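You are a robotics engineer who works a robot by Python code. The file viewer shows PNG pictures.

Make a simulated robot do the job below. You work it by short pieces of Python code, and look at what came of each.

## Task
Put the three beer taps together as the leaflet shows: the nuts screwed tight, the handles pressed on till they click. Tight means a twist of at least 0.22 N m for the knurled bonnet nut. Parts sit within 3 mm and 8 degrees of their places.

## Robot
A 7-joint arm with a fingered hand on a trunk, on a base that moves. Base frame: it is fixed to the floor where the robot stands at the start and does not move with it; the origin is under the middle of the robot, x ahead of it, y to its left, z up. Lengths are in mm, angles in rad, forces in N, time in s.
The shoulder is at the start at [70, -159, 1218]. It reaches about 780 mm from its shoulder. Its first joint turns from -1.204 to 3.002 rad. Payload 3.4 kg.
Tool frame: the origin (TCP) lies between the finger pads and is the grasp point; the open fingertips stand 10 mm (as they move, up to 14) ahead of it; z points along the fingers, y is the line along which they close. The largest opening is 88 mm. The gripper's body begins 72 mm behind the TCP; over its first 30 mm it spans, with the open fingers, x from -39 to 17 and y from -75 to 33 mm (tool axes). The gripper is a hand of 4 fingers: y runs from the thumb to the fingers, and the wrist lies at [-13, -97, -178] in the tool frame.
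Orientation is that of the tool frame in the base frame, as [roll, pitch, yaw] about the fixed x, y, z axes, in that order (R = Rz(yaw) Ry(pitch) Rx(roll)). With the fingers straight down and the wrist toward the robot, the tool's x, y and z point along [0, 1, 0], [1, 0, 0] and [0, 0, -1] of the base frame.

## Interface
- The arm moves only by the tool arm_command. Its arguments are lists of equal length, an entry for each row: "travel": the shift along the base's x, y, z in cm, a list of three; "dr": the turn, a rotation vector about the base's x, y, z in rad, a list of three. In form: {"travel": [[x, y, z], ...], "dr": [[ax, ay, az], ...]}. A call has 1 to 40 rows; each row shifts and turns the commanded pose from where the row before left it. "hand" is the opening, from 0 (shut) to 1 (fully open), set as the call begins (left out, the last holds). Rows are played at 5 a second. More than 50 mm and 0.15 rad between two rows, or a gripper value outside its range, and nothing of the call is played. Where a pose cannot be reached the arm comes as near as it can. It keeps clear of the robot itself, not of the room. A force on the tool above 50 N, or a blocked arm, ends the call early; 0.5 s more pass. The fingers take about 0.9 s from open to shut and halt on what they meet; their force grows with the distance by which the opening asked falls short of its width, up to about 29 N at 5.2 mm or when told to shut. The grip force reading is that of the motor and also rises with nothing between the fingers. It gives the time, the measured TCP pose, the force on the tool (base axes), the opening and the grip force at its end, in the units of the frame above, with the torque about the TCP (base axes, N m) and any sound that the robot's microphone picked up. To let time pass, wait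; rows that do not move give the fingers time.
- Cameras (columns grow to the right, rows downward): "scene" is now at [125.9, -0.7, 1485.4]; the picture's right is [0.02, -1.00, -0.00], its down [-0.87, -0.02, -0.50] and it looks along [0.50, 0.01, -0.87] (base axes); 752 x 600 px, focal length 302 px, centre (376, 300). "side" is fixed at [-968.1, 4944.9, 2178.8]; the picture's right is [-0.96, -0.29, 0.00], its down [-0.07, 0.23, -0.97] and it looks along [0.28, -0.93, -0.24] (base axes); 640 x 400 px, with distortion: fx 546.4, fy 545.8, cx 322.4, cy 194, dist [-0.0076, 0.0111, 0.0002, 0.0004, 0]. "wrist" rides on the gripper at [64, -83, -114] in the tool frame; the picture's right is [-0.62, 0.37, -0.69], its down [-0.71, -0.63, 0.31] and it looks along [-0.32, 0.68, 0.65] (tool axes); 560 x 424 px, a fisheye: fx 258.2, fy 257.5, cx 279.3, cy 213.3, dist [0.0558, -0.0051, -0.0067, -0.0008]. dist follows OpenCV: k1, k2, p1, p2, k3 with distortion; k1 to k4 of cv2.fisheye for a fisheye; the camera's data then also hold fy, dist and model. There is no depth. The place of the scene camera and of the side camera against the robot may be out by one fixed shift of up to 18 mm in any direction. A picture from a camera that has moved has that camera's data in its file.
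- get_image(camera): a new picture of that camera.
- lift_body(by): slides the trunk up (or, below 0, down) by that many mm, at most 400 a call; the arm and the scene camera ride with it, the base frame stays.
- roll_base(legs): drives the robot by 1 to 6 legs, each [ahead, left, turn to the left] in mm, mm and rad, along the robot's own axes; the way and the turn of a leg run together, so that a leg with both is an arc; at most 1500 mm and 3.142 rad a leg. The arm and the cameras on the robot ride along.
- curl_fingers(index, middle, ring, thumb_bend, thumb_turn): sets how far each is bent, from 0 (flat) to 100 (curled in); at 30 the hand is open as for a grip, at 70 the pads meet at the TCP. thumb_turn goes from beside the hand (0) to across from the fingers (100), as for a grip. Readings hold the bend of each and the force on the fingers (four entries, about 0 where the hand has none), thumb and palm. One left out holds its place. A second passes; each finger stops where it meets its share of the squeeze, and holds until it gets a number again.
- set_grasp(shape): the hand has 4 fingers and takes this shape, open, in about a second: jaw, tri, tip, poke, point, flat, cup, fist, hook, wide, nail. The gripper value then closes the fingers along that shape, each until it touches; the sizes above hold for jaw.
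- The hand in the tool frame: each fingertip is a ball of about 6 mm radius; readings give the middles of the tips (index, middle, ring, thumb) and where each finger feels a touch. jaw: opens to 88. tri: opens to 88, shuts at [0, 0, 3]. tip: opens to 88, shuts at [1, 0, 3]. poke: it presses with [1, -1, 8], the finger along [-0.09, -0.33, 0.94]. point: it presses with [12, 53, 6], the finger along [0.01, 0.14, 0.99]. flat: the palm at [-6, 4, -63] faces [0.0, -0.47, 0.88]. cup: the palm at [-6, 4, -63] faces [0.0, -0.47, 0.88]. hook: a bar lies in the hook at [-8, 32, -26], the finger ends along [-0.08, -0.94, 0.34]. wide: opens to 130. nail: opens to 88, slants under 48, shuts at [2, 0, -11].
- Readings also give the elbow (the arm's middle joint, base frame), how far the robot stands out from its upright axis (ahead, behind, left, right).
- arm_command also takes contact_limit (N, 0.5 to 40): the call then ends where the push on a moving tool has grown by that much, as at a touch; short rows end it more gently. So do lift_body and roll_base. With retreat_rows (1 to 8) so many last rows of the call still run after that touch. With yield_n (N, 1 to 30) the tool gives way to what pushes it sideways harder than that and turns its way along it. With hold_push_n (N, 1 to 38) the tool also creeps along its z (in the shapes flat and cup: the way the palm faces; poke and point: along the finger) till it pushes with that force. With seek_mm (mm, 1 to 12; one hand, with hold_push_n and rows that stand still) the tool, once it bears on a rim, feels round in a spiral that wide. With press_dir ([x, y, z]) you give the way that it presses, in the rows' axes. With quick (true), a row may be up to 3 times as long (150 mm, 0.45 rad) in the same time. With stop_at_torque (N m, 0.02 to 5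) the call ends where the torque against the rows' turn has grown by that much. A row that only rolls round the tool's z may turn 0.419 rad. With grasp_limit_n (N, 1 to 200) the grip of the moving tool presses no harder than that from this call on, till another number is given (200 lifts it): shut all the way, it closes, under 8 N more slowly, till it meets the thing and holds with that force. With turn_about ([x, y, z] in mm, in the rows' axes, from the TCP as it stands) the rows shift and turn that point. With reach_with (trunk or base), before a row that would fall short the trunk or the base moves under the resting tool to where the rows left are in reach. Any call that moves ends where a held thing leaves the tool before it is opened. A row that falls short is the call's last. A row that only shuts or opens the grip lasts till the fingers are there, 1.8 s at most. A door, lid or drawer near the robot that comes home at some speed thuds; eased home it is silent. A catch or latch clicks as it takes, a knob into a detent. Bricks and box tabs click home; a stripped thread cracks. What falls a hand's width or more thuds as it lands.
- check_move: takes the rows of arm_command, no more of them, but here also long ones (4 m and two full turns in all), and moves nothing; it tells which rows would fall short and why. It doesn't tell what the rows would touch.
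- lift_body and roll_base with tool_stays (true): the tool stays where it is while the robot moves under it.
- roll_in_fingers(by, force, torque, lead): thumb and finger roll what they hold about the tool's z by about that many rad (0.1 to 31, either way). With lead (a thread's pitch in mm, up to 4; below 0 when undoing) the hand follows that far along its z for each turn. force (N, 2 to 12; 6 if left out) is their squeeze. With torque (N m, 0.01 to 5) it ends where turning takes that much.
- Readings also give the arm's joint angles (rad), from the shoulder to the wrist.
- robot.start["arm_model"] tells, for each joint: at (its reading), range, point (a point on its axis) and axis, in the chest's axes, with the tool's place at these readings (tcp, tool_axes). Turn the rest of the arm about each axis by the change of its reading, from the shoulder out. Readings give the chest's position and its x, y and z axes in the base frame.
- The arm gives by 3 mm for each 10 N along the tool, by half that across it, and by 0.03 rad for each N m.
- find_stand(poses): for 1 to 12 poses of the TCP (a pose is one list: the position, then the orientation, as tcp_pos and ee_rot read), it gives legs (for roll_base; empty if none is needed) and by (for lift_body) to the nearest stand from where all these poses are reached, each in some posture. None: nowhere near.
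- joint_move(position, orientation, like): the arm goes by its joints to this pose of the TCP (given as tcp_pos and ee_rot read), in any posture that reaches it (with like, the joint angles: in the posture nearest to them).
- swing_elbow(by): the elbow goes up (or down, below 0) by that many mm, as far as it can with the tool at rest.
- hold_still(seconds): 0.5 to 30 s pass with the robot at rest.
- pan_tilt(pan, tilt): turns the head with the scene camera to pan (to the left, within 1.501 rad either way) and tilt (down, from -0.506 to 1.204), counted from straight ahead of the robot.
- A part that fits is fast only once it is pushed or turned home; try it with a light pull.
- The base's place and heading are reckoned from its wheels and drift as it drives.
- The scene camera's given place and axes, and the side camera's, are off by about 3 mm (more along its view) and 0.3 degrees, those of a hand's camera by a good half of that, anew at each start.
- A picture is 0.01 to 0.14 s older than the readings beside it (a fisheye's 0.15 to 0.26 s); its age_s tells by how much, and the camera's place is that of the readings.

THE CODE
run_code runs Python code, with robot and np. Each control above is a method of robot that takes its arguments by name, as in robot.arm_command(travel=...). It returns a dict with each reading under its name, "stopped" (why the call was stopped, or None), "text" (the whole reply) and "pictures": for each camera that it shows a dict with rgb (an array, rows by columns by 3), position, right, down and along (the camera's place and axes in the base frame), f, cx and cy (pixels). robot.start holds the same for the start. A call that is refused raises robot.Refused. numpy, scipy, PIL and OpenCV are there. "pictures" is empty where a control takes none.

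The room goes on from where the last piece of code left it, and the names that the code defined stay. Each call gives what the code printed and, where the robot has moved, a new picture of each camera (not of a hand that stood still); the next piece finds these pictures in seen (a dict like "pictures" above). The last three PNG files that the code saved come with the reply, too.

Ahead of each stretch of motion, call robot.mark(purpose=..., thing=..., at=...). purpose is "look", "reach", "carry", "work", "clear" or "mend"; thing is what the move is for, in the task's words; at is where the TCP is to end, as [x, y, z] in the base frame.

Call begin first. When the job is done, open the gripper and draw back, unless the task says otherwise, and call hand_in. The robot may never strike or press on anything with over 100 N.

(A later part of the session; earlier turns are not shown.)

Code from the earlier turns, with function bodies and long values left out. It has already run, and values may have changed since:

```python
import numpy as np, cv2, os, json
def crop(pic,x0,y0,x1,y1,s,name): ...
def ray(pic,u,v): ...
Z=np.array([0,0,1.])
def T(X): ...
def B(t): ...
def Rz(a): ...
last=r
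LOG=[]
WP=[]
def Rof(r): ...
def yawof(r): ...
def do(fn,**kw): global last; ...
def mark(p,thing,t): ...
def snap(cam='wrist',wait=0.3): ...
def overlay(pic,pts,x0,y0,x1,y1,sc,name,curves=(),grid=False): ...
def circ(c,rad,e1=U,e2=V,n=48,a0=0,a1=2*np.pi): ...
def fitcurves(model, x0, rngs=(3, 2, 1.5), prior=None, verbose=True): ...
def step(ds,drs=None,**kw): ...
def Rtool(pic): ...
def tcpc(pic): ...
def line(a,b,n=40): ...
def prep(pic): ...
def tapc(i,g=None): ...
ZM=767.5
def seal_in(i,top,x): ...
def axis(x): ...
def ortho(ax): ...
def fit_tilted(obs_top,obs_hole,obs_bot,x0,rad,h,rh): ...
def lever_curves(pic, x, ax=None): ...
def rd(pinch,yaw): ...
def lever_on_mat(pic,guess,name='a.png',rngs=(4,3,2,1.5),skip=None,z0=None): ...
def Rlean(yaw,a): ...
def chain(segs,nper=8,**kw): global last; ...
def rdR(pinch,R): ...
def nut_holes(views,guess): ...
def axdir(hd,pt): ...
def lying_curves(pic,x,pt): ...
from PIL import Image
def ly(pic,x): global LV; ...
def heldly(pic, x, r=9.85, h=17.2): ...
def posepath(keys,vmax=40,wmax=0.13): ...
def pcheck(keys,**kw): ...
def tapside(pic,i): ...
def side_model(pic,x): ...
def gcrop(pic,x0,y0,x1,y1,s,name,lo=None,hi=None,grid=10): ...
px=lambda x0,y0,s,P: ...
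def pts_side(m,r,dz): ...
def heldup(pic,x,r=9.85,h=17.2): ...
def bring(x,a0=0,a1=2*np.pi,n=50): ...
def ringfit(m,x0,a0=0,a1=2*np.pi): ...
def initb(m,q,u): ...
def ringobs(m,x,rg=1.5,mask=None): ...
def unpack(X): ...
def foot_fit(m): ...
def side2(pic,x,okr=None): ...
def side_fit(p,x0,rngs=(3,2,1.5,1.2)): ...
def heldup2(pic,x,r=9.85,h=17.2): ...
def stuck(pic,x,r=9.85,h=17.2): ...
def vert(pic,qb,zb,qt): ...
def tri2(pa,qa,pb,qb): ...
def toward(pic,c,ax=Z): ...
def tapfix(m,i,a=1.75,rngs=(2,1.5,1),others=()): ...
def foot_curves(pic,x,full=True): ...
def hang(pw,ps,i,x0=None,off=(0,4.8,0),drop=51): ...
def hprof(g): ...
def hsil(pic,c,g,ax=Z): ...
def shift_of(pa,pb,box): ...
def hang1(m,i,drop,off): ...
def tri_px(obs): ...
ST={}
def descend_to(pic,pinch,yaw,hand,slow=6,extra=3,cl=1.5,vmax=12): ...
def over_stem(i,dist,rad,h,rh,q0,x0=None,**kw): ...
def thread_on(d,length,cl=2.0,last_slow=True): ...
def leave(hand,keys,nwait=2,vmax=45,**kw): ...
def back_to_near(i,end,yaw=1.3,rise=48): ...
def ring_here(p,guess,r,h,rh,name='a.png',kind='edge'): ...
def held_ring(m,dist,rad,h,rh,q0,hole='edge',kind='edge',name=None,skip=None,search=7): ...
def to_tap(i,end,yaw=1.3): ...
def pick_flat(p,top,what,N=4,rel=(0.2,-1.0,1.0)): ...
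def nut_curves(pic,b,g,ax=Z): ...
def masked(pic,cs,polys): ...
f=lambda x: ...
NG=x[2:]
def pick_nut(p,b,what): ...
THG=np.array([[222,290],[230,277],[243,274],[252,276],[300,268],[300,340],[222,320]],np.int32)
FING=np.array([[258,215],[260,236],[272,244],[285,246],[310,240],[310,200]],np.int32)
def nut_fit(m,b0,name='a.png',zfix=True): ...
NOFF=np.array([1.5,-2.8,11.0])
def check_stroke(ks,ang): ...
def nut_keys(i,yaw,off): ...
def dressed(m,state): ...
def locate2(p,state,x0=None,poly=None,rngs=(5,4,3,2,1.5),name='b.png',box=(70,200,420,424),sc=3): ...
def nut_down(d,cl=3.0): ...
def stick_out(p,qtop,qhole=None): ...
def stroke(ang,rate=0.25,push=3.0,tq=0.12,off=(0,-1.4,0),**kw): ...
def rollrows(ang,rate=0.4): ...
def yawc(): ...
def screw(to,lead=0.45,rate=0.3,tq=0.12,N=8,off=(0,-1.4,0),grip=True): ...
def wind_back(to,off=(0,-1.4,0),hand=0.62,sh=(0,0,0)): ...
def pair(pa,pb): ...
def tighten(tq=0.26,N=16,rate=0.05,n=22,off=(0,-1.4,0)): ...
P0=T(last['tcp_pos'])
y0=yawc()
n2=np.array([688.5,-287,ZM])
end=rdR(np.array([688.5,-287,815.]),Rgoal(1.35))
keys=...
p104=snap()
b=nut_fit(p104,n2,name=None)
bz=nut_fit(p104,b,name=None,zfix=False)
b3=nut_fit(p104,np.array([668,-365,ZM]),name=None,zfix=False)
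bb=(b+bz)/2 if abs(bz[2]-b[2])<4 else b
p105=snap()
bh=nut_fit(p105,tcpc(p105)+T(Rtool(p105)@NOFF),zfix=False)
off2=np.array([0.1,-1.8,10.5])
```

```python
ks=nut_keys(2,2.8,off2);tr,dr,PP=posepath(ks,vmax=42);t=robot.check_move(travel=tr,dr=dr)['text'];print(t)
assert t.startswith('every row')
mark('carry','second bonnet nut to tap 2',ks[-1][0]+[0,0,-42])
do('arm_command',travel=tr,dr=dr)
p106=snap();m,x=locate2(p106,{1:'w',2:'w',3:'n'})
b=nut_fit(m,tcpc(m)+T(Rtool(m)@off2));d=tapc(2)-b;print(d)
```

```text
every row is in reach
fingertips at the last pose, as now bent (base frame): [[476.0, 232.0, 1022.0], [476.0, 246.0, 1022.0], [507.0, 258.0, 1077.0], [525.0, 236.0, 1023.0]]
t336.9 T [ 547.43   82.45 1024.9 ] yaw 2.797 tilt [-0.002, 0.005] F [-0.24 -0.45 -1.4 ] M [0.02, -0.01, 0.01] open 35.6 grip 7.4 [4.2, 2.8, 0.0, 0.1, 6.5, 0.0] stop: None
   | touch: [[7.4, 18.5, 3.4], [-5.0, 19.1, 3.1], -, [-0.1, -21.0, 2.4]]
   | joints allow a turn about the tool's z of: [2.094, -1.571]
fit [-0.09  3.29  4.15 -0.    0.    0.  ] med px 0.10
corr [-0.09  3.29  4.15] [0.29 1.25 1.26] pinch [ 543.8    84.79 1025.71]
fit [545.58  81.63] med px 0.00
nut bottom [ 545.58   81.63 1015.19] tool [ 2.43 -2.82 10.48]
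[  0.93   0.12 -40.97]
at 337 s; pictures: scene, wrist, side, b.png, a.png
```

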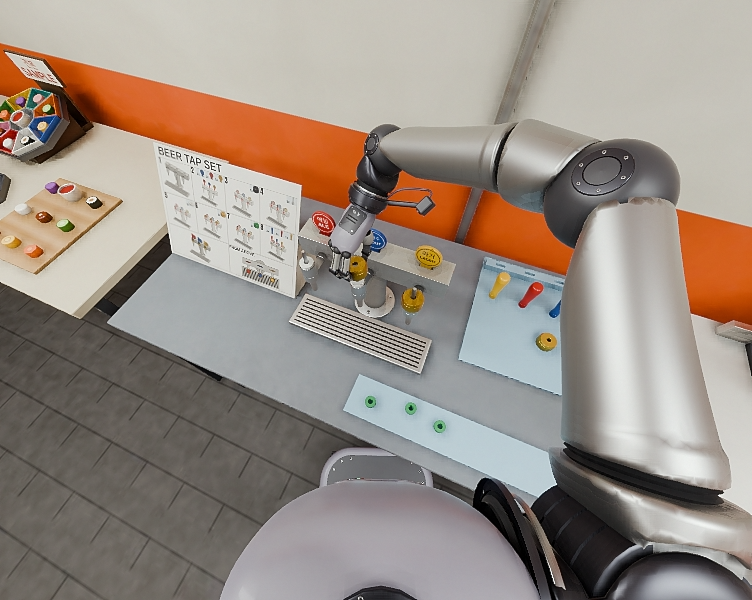

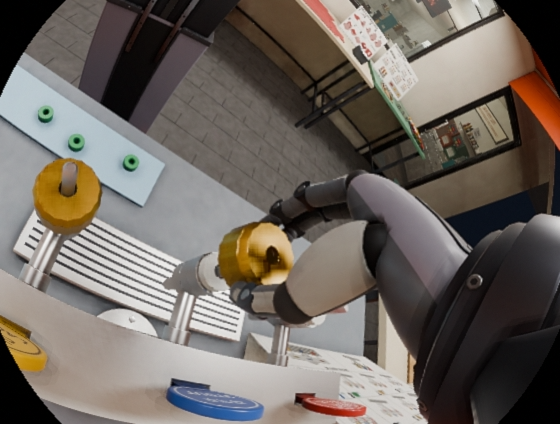

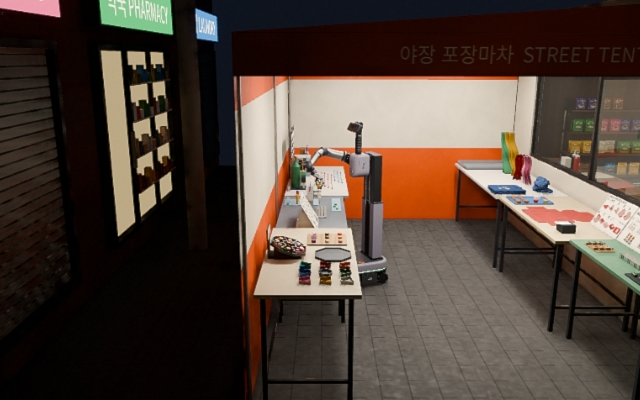

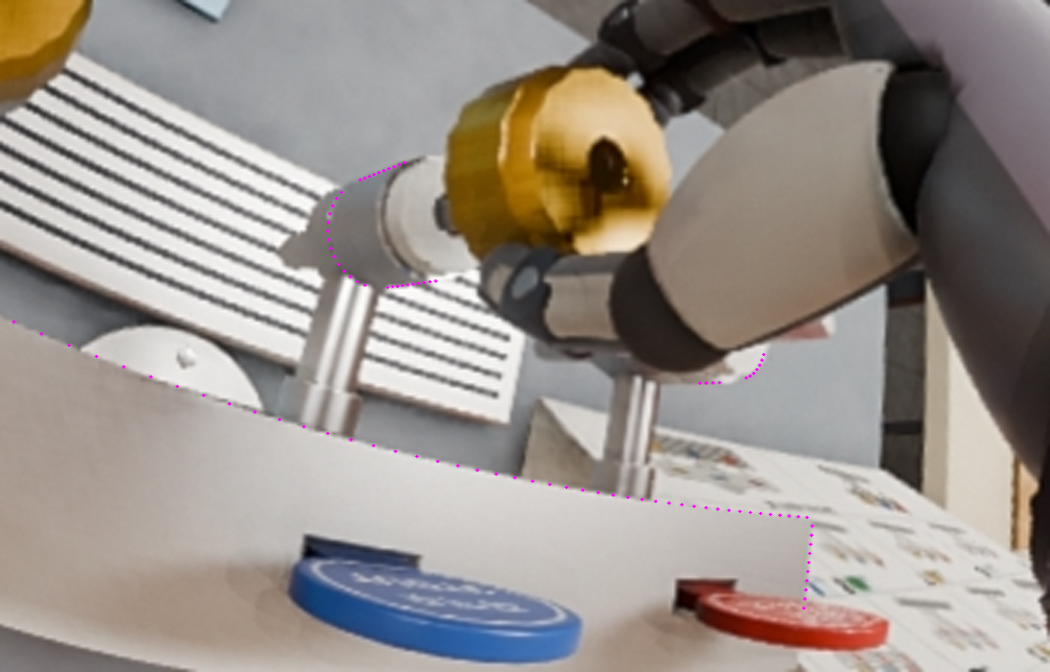

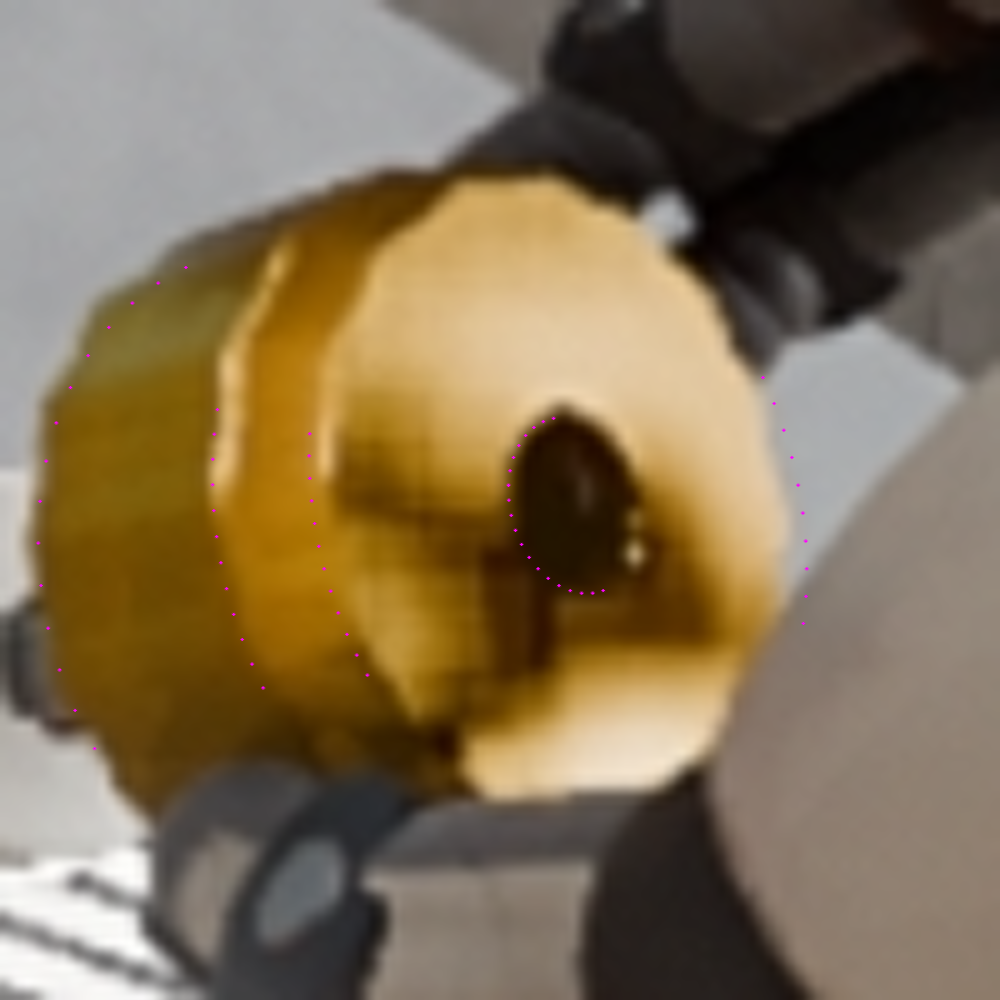

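```python
def nut_curves2(m,b,ax):
    c=B(b);axb=np.array(ax,float);d=m['position']-c;d=d-axb*(d@axb);D=np.linalg.norm(d);d/=D;s_=np.cross(axb,d)
    cs=nut_curves(m,b,NG,ax)
    cs.append((circ(c+axb*NG[3],NG[4],d,s_,14,np.pi-1.3,np.pi+1.3),'edge'))
    a=np.arccos(NG[0]/D)
    for sg in (1,-1):
        e=c+NG[0]*(np.cos(a)*d+sg*np.sin(a)*s_);cs.append((line(e+axb*2,e+axb*15,8),'edge'))
    return cs
def nut_free(m,b0,name='a.png',tilt=True):
    prep(m);R=Rtool(m);axf=lambda x:-(R@np.array([x[3],x[4],1.]))/np.linalg.norm([x[3],x[4],1])
    x0=np.r_[b0,0,0];ms=masked(m,nut_curves2(m,b0,axf(x0)),[THG,FING])
    f=lambda x:[(m,C[ok],k) for (C,k),ok in zip(nut_curves2(m,x[:3],axf(x)),ms) if ok.sum()>3]
    x=fitcurves(f,x0,rngs=(3,2,1.5,1),prior=lambda x:np.r_[(x[2]-b0[2])/6,x[3:]/(0.1 if tilt else 1e-4)])
    if name:overlay(m,[],215,205,315,305,10,name,[C for _,C,k in f(x)])
    print('nut bottom',x[:3],'tool',R.T@B(x[:3]-tcpc(m)),'tilt',np.degrees(x[3:]));return x[:3],axf(x)
nut_free(p105,bh,None)
b_,ax_=nut_free(m,b+[0.3,0,0]);print(tapc(2)-b_, ST[2]-(b_+T(ax_)*20))
```

```text
fit [ 687.42 -290.13  768.34    0.      0.01] med px 0.19
nut bottom [ 687.42 -290.13  768.34] tool [ 0.2  -1.81  9.99] tilt [0.1  0.45]
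fit [ 544.51   80.39 1014.48    0.08   -0.01] med px 0.14
nut bottom [ 544.51   80.39 1014.48] tool [ 3.96 -2.23 11.19] tilt [ 4.32 -0.46]
[  2.     1.36 -40.26] [  1.42   0.72 -18.95]
at 337 s; pictures: a.png
```

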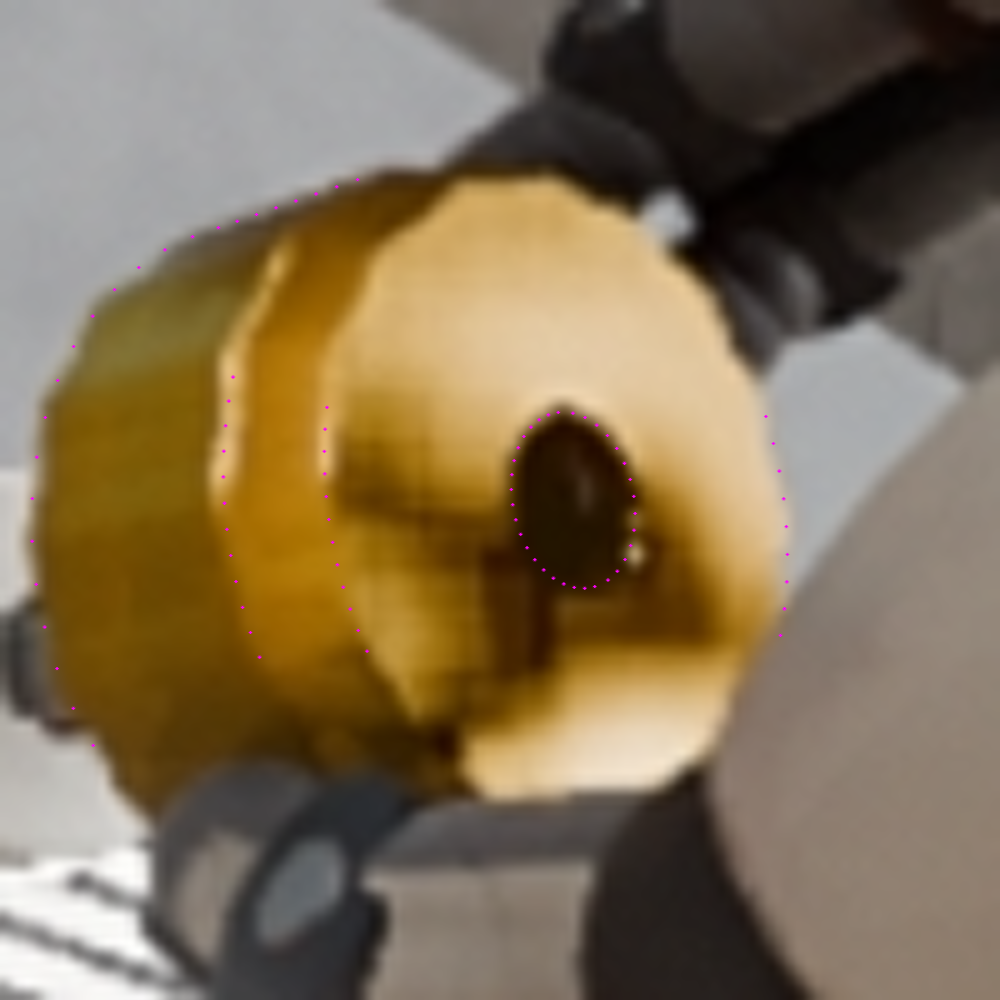

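```python
def nut_down2(m,b,ax,i,cl=3.0,k=0.85):
    c=b+T(ax)*20;d=(ST[i]+tapc(i))/2-c;rv=np.cross(ax,Z)*k;h=b[2]-tapc(i)[2]
    ta=B(c-tcpc(m))+Rof(last)@np.array([0.4,1.8,2.4])
    r=[[d[0]*.6,d[1]*.6,-4],[d[0]*.4,d[1]*.4,-5]];dr=[(rv*.6).tolist(),(rv*.4).tolist()];z=h-9
    while z>-12:
        s=5 if (z>29 or 19>z>11) else 2.5;r.append([0,0,-s]);z-=s;dr.append([0,0,0])
    print('shift',d[:2],'turn',np.degrees(rv),'about',Rof(last).T@ta)
    return step(r,dr,contact_limit=cl,turn_about=ta.tolist()),Rof(last).T@ta
z0=T(last['tcp_pos'])[2]
r,taT=nut_down2(m,b_,ax_,2);print('went down',z0-T(last['tcp_pos'])[2],'of',b_[2]-tapc(2)[2])
p107=snap();b2_,ax2_=nut_free(p107,tcpc(p107)+T(Rtool(p107)@np.array([3.9,-2.2,11.2])));print('axis',T(ax2_))
crop(p107,150,170,370,350,5,'b.png')
```

```text
shift [1.46 0.36] turn [ 3.48 -0.18  0.  ] about [ 2.84 -0.32 -6.34]
t340.1 T [549.07  81.32 986.4 ] yaw 2.797 tilt [0.018, 0.06] F [ 1.17 -1.3  -0.3 ] M [0.05, 0.04, -0.02] open 35.0 grip 7.9 [4.1, 2.6, 0.1, 0.0, 7.2, 0.1] stop: stopped in row 14: the force on the tool changed by as much as was asked; the commanded pose now lies on the row's line, as far along as the tool got
   | touch: [[7.1, 19.7, 3.2], [-5.2, 18.4, 2.7], -, [1.7, -20.9, 2.8]]
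   | joints allow a turn about the tool's z of: [2.269, -1.571]
   | stopped in row 14: the force on the tool changed by as much as was asked; the commanded pose now lies on the row's line, as far along as the tool got
went down 38.500000000000114 of 40.26348404623673
fit [547.18  76.72 971.46   0.05   0.01] med px 0.10
nut bottom [547.18  76.72 971.46] tool [ 5.06 -2.86 10.5 ] tilt [2.82 0.84]
axis [ 0.01 -0.02  1.  ]
at 340 s; pictures: scene, wrist, side, a.png, b.png
```

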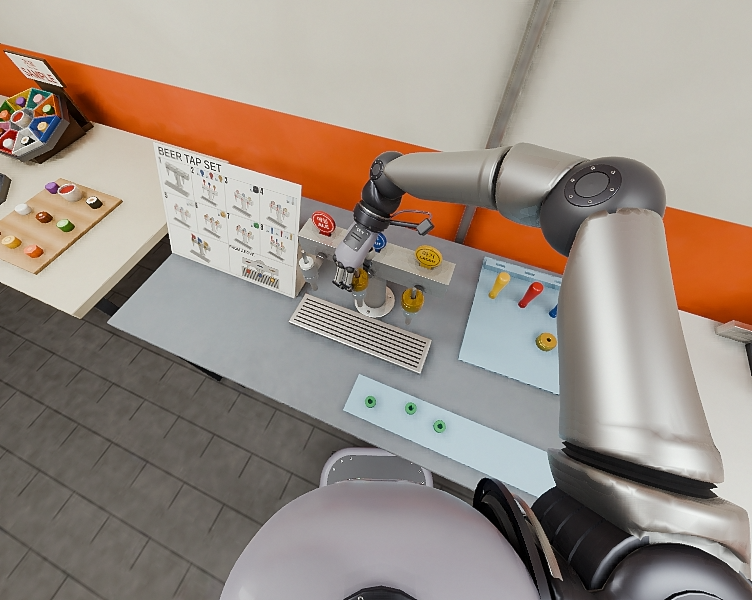

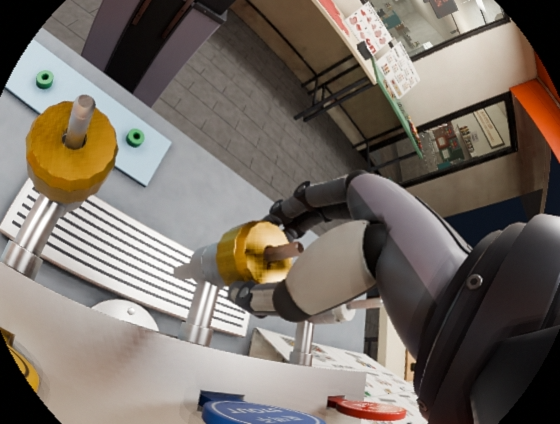

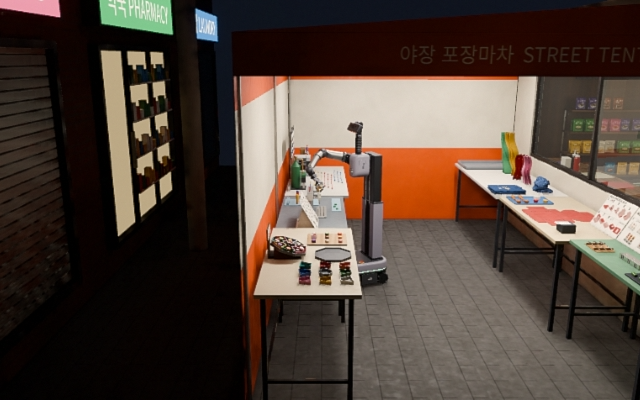

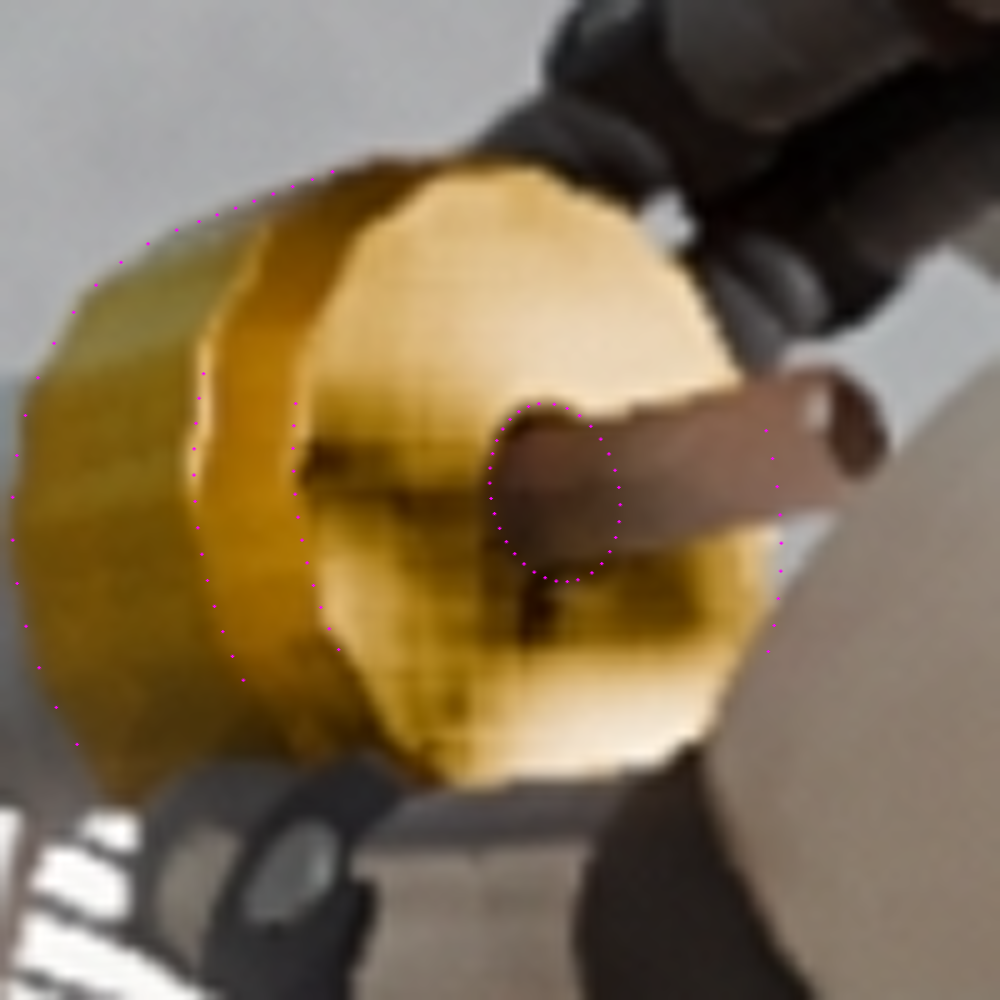

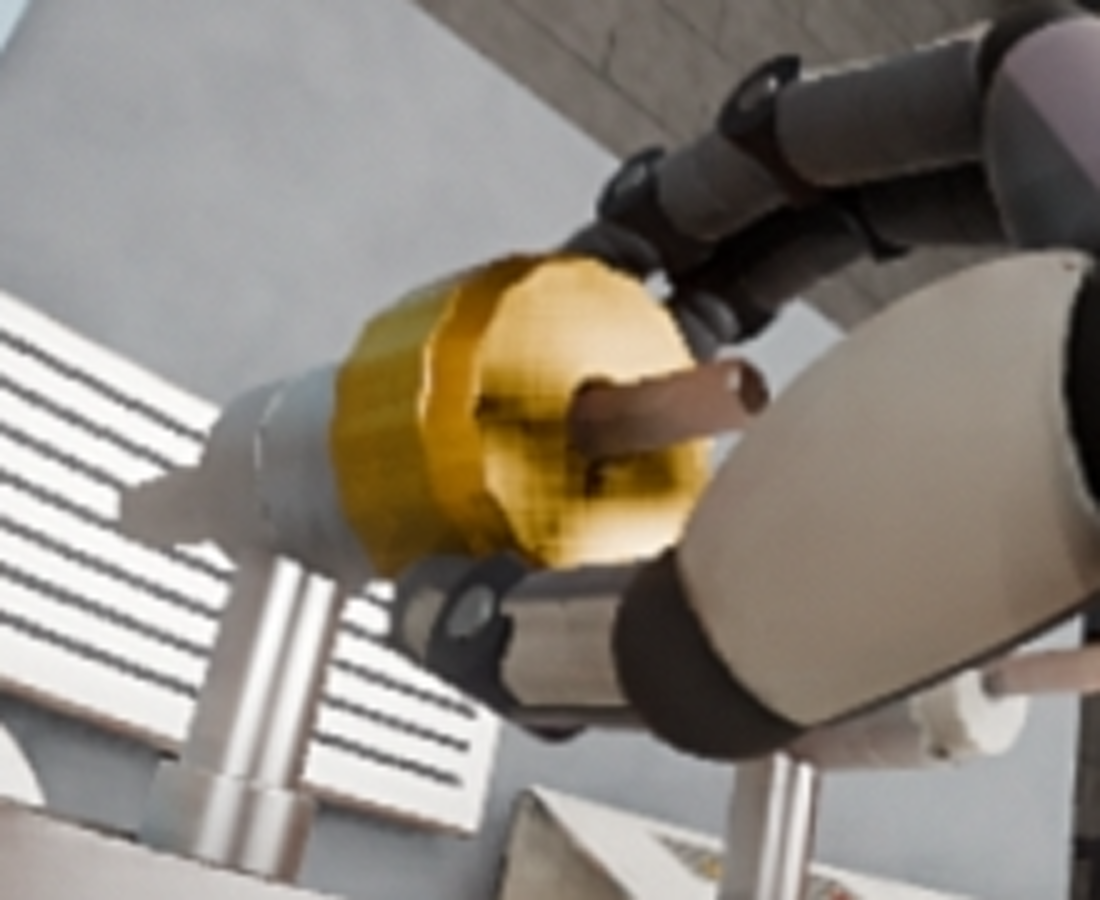

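```python
def stick(p,b,ax,q):
    c=b+T(ax)*NG[3];o,d=ray(p,*q);o=T(o);d=T(d);t=((c[:2]-o[:2])@d[:2])/(d[:2]@d[:2]);return o+t*d-c
print(stick(p107,b2_,ax2_,px(215,205,10,(855,422))))
for p in WP[-14:]:print(p['id'],T(p['tcp']).round(1))
pp=[p for p in WP if np.linalg.norm(T(p['tcp'])-[545.01,-35.92,983.9])<0.3][0]
a=cv2.resize(pp['rgb'][190:320,180:330],None,fx=6,fy=6,interpolation=cv2.INTER_CUBIC);b=cv2.resize(p107['rgb'][190:320,180:330],None,fx=6,fy=6,interpolation=cv2.INTER_CUBIC)
Image.fromarray(np.hstack([a,b])).save('a.png')
```

```text
[-0.09 -0.06 21.49]
112 [ 545.6  -31.7 1026.5]
113 [545.  -35.9 983.9]
114 [549.2 -35.6 981.6]
115 [546.3 -36.6 981.4]
116 [547.4 -36.2 979.3]
117 [547.4 -36.2 979.3]
118 [548.  -37.5 979.4]
119 [547.9 -36.1 975.3]
120 [547.4 -35.4 975. ]
121 [543.3 -34.1 975.1]
122 [ 690.  -289.6  814.4]
123 [ 689.5 -291.4  780.2]
124 [ 547.4   82.5 1024.9]
125 [549.1  81.3 986.4]
at 340 s; pictures: a.png
```

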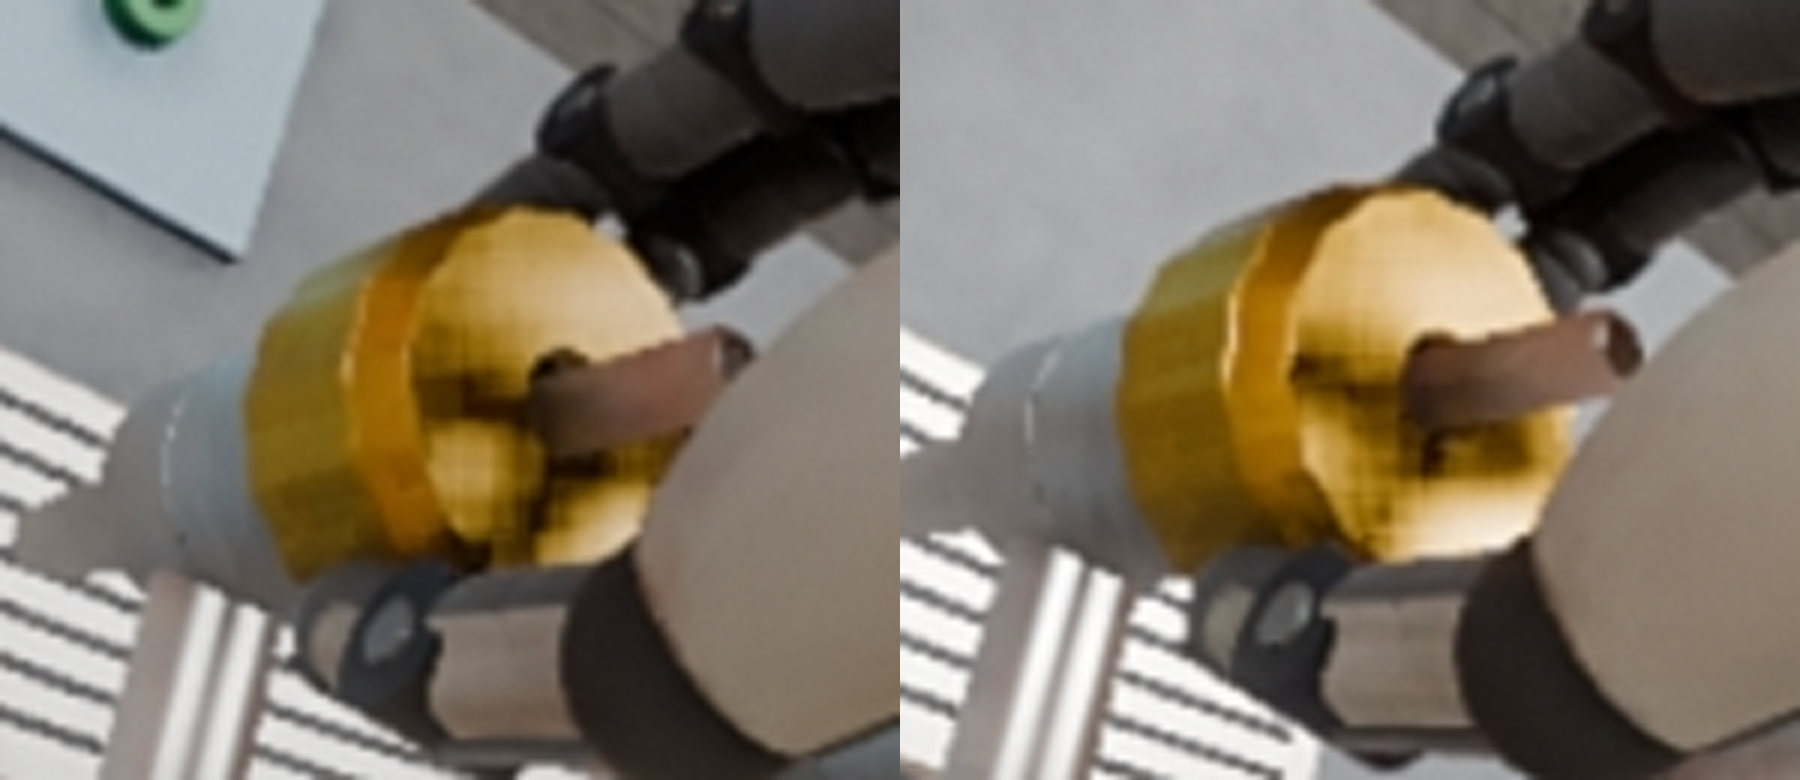

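```python
for to in (-0.3,-0.6,-0.9,-1.2):
    w=rollrows(yawc()-to,0.3);t=robot.check_move(travel=[[0,0,0]]*len(w),dr=[[0,0,-float(a)] for a in w])['text'];print(to,t[:150])
```

```text
-0.3 every row is in reach
fingertips at the last pose, as now bent (base frame): [[524.0, 246.0, 982.0], [523.0, 231.0, 983.0], [498.0, 221.0, 1041.0], [4
-0.6 every row is in reach
fingertips at the last pose, as now bent (base frame): [[525.0, 239.0, 982.0], [520.0, 225.0, 983.0], [493.0, 223.0, 1041.0], [4
-0.9 every row is in reach
fingertips at the last pose, as now bent (base frame): [[524.0, 232.0, 982.0], [515.0, 220.0, 983.0], [488.0, 226.0, 1041.0], [4
-1.2 every row is in reach
fingertips at the last pose, as now bent (base frame): [[521.0, 225.0, 982.0], [509.0, 217.0, 983.0], [485.0, 231.0, 1041.0], [4
at 340 s; pictures: scene, wrist, side
```

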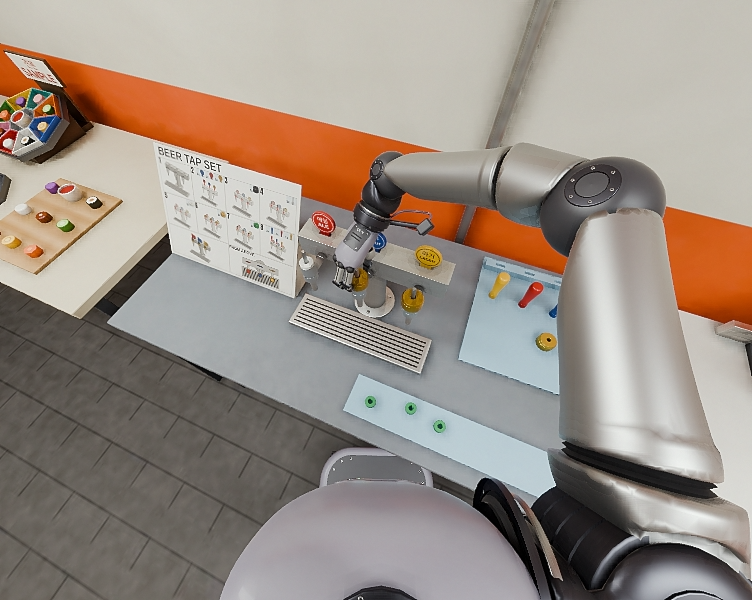

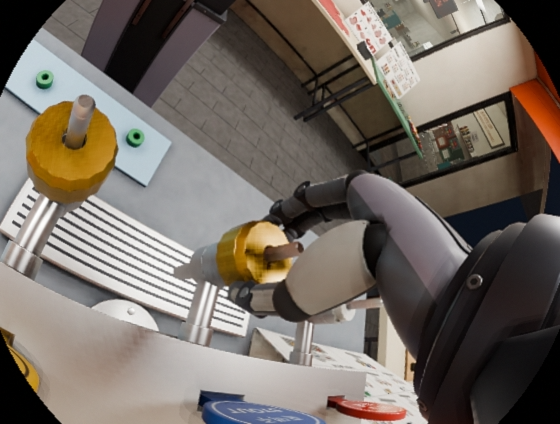

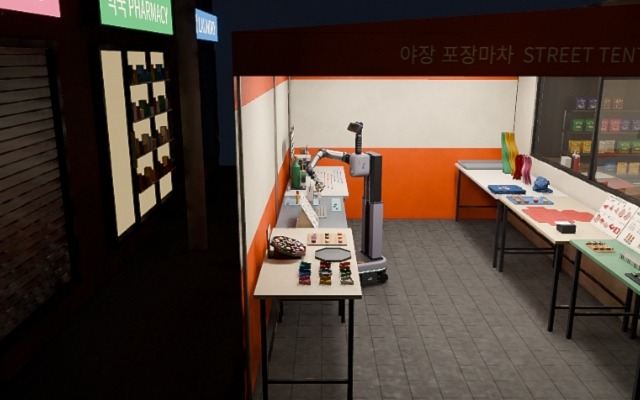

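```python
def screw(to,lead=0.45,rate=0.3,tq=0.12,N=8,off=(0.5,-0.8,0),grip=True,push=0.0):
    y0=yawc();z0=last['tcp_pos'][2];w=rollrows(y0-to,rate);k=3 if grip else 0
    dr=[[0,0,0]]*k+[[0,0,-float(a)] for a in w];tr=[[0,0,0]]*k+[[0,0,-float(a)*lead/10] for a in w]
    if push:tr[k]=[0,0,tr[k][2]-push/20];tr[k+1]=[0,0,tr[k+1][2]-push/20]
    t=robot.check_move(travel=tr,dr=dr)['text']
    if not t.startswith('every row'):print(t);raise RuntimeError('check')
    r=do('arm_command',travel=tr,dr=dr,hand=0,grasp_limit_n=N,stop_at_torque=tq,turn_about=(Rof(last)@np.array(off,float)).tolist())
    print('turned %.2f sank %.1f'%(y0-yawc(),z0-last['tcp_pos'][2]),T(last['elbow']).round(0));return r
mark('work','second bonnet nut on tap 2',T(last['tcp_pos'])+[0,0,-10])
try:
    r=screw(-0.8,off=(5.0,-1.1,12.9),grip=False,push=2.0,rate=0.27)
except robot.Refused as e:
    print('refused',e)
p108=snap();b3_,ax3_=nut_free(p108,tcpc(p108)+T(Rtool(p108)@np.array([4.9,-2.6,10.7])));print('axis',T(ax3_))
```

```text
t344.4 T [546.41  73.66 983.8 ] yaw -0.793 tilt [-0.047, -0.057] F [2.27 6.73 2.4 ] M [0.04, 0.0, 0.02] open 35.1 grip 7.6 [4.9, 1.1, 0.0, 0.0, 7.5, 0.1] stop: None
   | touch: [[7.7, 20.0, 2.9], [-5.2, 17.0, 3.0], -, [1.2, -20.4, 2.0]]
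   | joints allow a turn about the tool's z of: [4.363, -1.92]
turned 3.59 sank 2.6 [ 462.  -98. 1324.]
fit [550.34  79.43 969.     0.1    0.03] med px 0.14
nut bottom [550.34  79.43 969.  ] tool [ 6.89 -1.59 11.06] tilt [5.49 1.45]
axis [-0.04  0.01  1.  ]
at 344 s; pictures: scene, wrist, side, a.png
```

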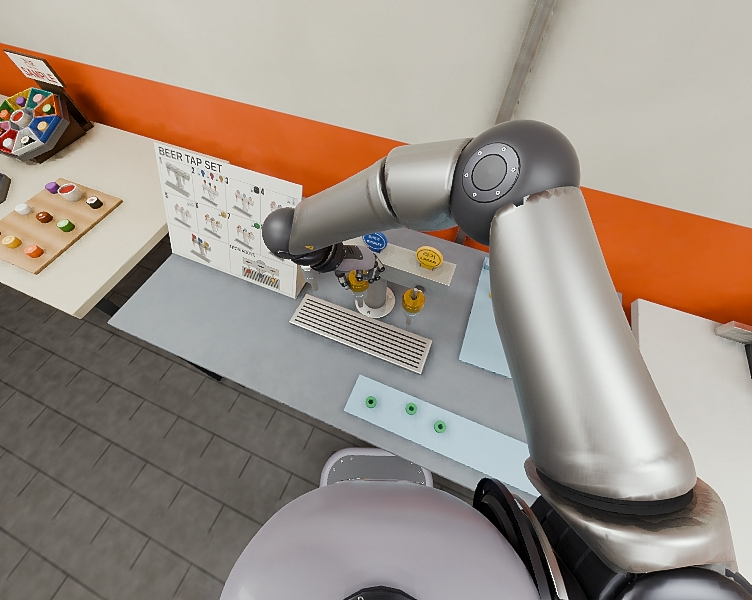

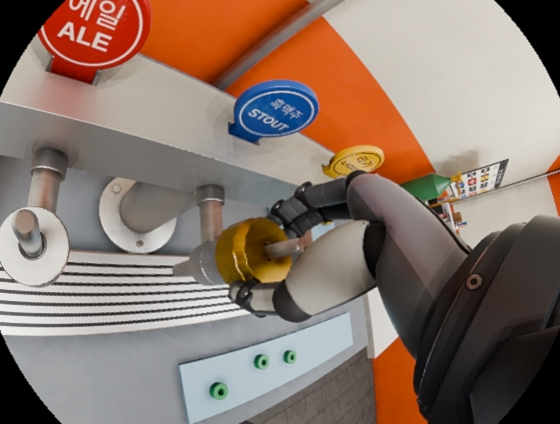

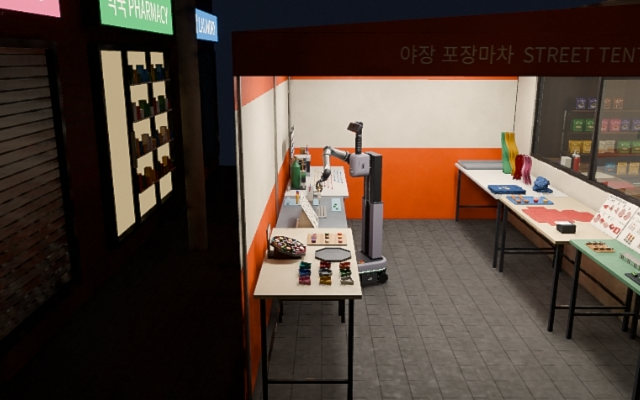

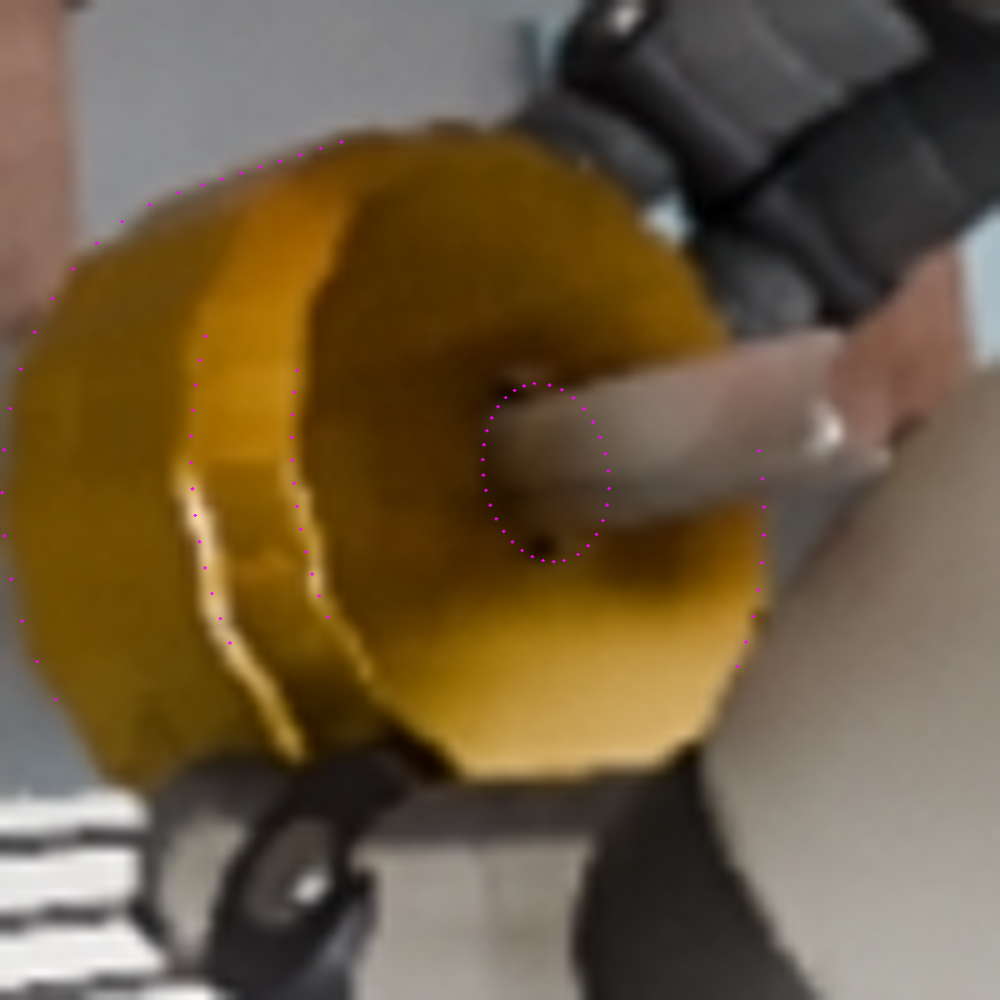

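```python
print('stick',stick(p108,b3_,ax3_,px(215,205,10,(868,392))))
def wind_back(to,off=(0.5,-0.8,0),hand=0.62,sh=(0,0,0),level=False,nw=2):
    R=Rof(last);pre=[[0,0,0]]*nw;y0=yawc()
    rv=np.cross(R[:,2],-Z) if level else np.zeros(3)
    if level:pre=pre+[(rv+[0,0,0.1]).tolist()];y0+=0.1
    w=rollrows(to-y0,0.4);dr=pre+[[0,0,float(a)] for a in w];tr=[[0,0,0]]*len(dr)
    tr[nw]=(B(np.array(sh,float))/10).tolist()
    t=robot.check_move(travel=tr,dr=dr)['text']
    if not t.startswith('every row'):print(t);raise RuntimeError('check')
    return do('arm_command',travel=tr,dr=dr,hand=hand,turn_about=(R@np.array(off,float)).tolist())
wind_back(3.6,sh=(3.6,4.7,-0.8),level=True,hand=0.66)
p109=snap();b4_,ax4_=nut_free(p109,tcpc(p109)+T(Rtool(p109)@np.array([0.3,-2,10.7])));print('axis',T(ax4_))
```

```text
stick [ 0.35  0.04 23.  ]
t349.2 T [548.9   80.43 982.5 ] yaw -2.687 tilt [0.003, -0.007] F [ 0.29 -0.09  0.7 ] M [0.01, -0.02, 0.02] open 58.3 grip 0.0 [0.0, 0.0, 0.0, 0.1, 0.0, 0.1] stop: None
   | joints allow a turn about the tool's z of: [6.283, -0.698]
fit [548.43  77.18 967.85   0.01   0.03] med px 0.11
nut bottom [548.43  77.18 967.85] tool [ 1.9  -0.   11.76] tilt [0.57 1.56]
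axis [0.02 0.03 1.  ]
at 349 s; pictures: scene, wrist, side, a.png
```

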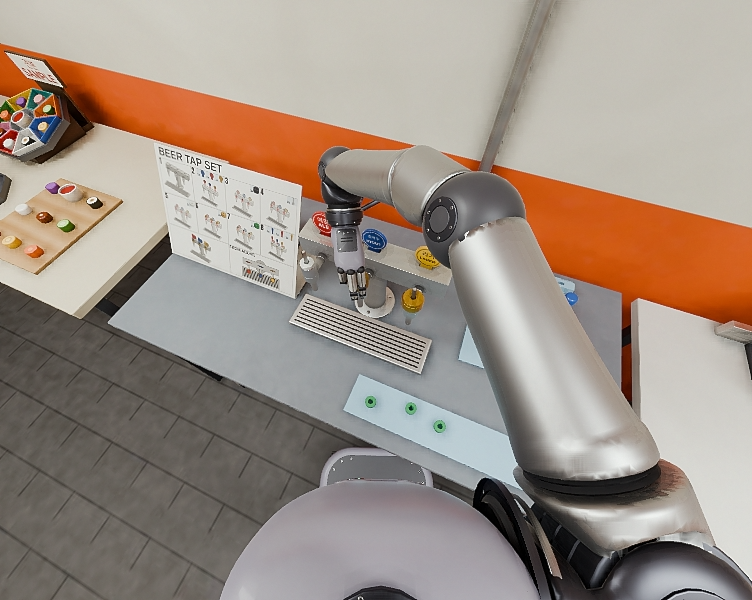

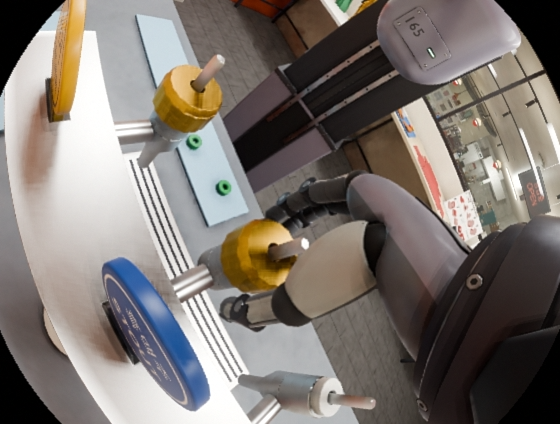

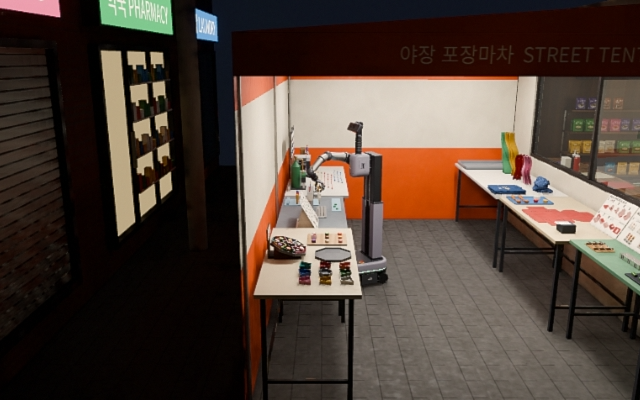

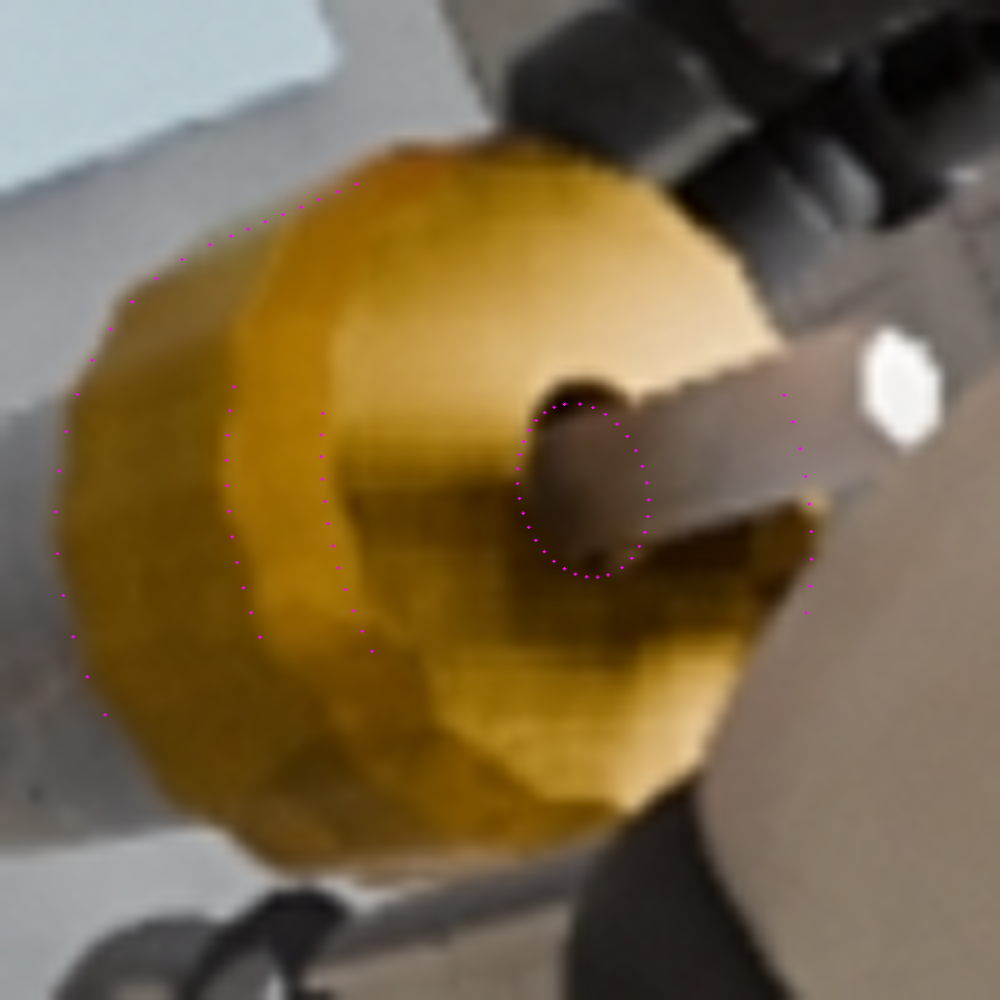

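```python
def screw(to,lead=0.45,rate=0.3,tq=0.12,N=8,off=(0.5,-0.8,0),grip=True,push=0.0,sh=(0,0,0)):
    y0=yawc();z0=last['tcp_pos'][2];w=rollrows(y0-to,rate);k=3 if grip else 0
    dr=[[0,0,0]]*k+[[0,0,-float(a)] for a in w];tr=[[0,0,0]]*k+[[0,0,-float(a)*lead/10] for a in w]
    if push:tr[k]=[0,0,tr[k][2]-push/20];tr[k+1]=[0,0,tr[k+1][2]-push/20]
    if grip:tr[0]=(B(np.array(sh,float))/10).tolist()
    t=robot.check_move(travel=tr,dr=dr)['text']
    if not t.startswith('every row'):print(t);raise RuntimeError('check')
    r=do('arm_command',travel=tr,dr=dr,hand=0,grasp_limit_n=N,stop_at_torque=tq,turn_about=(Rof(last)@np.array(off,float)).tolist())
    print('turned %.2f sank %.1f'%(y0-yawc(),z0-last['tcp_pos'][2]),T(last['elbow']).round(0));return r
r=screw(-0.8,sh=(-1.0,-2.0,-1.0))
p110=snap()
if r['stopped'] is None and np.linalg.norm(r['contact_force'])<5:
    wind_back(3.6);r=screw(-0.8);p111=snap();pair(p110,p111)
else:pair(p108,p110)
```

```text
t353.6 T [550.15  77.33 978.7 ] yaw -0.808 tilt [0.005, 0.001] F [5.53 4.06 0.1 ] M [-0.02, -0.01, 0.0] open 34.4 grip 8.3 [5.5, 3.8, 0.1, 0.1, 7.1, 0.0] stop: None
   | touch: [[5.9, 17.8, 2.5], [-6.9, 18.9, 3.4], -, [0.2, -23.5, 2.8]]
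   | joints allow a turn about the tool's z of: [4.363, -5.061]
turned 4.40 sank 3.8 [ 442.  -90. 1343.]
at 354 s; pictures: scene, wrist, side, a.png
```

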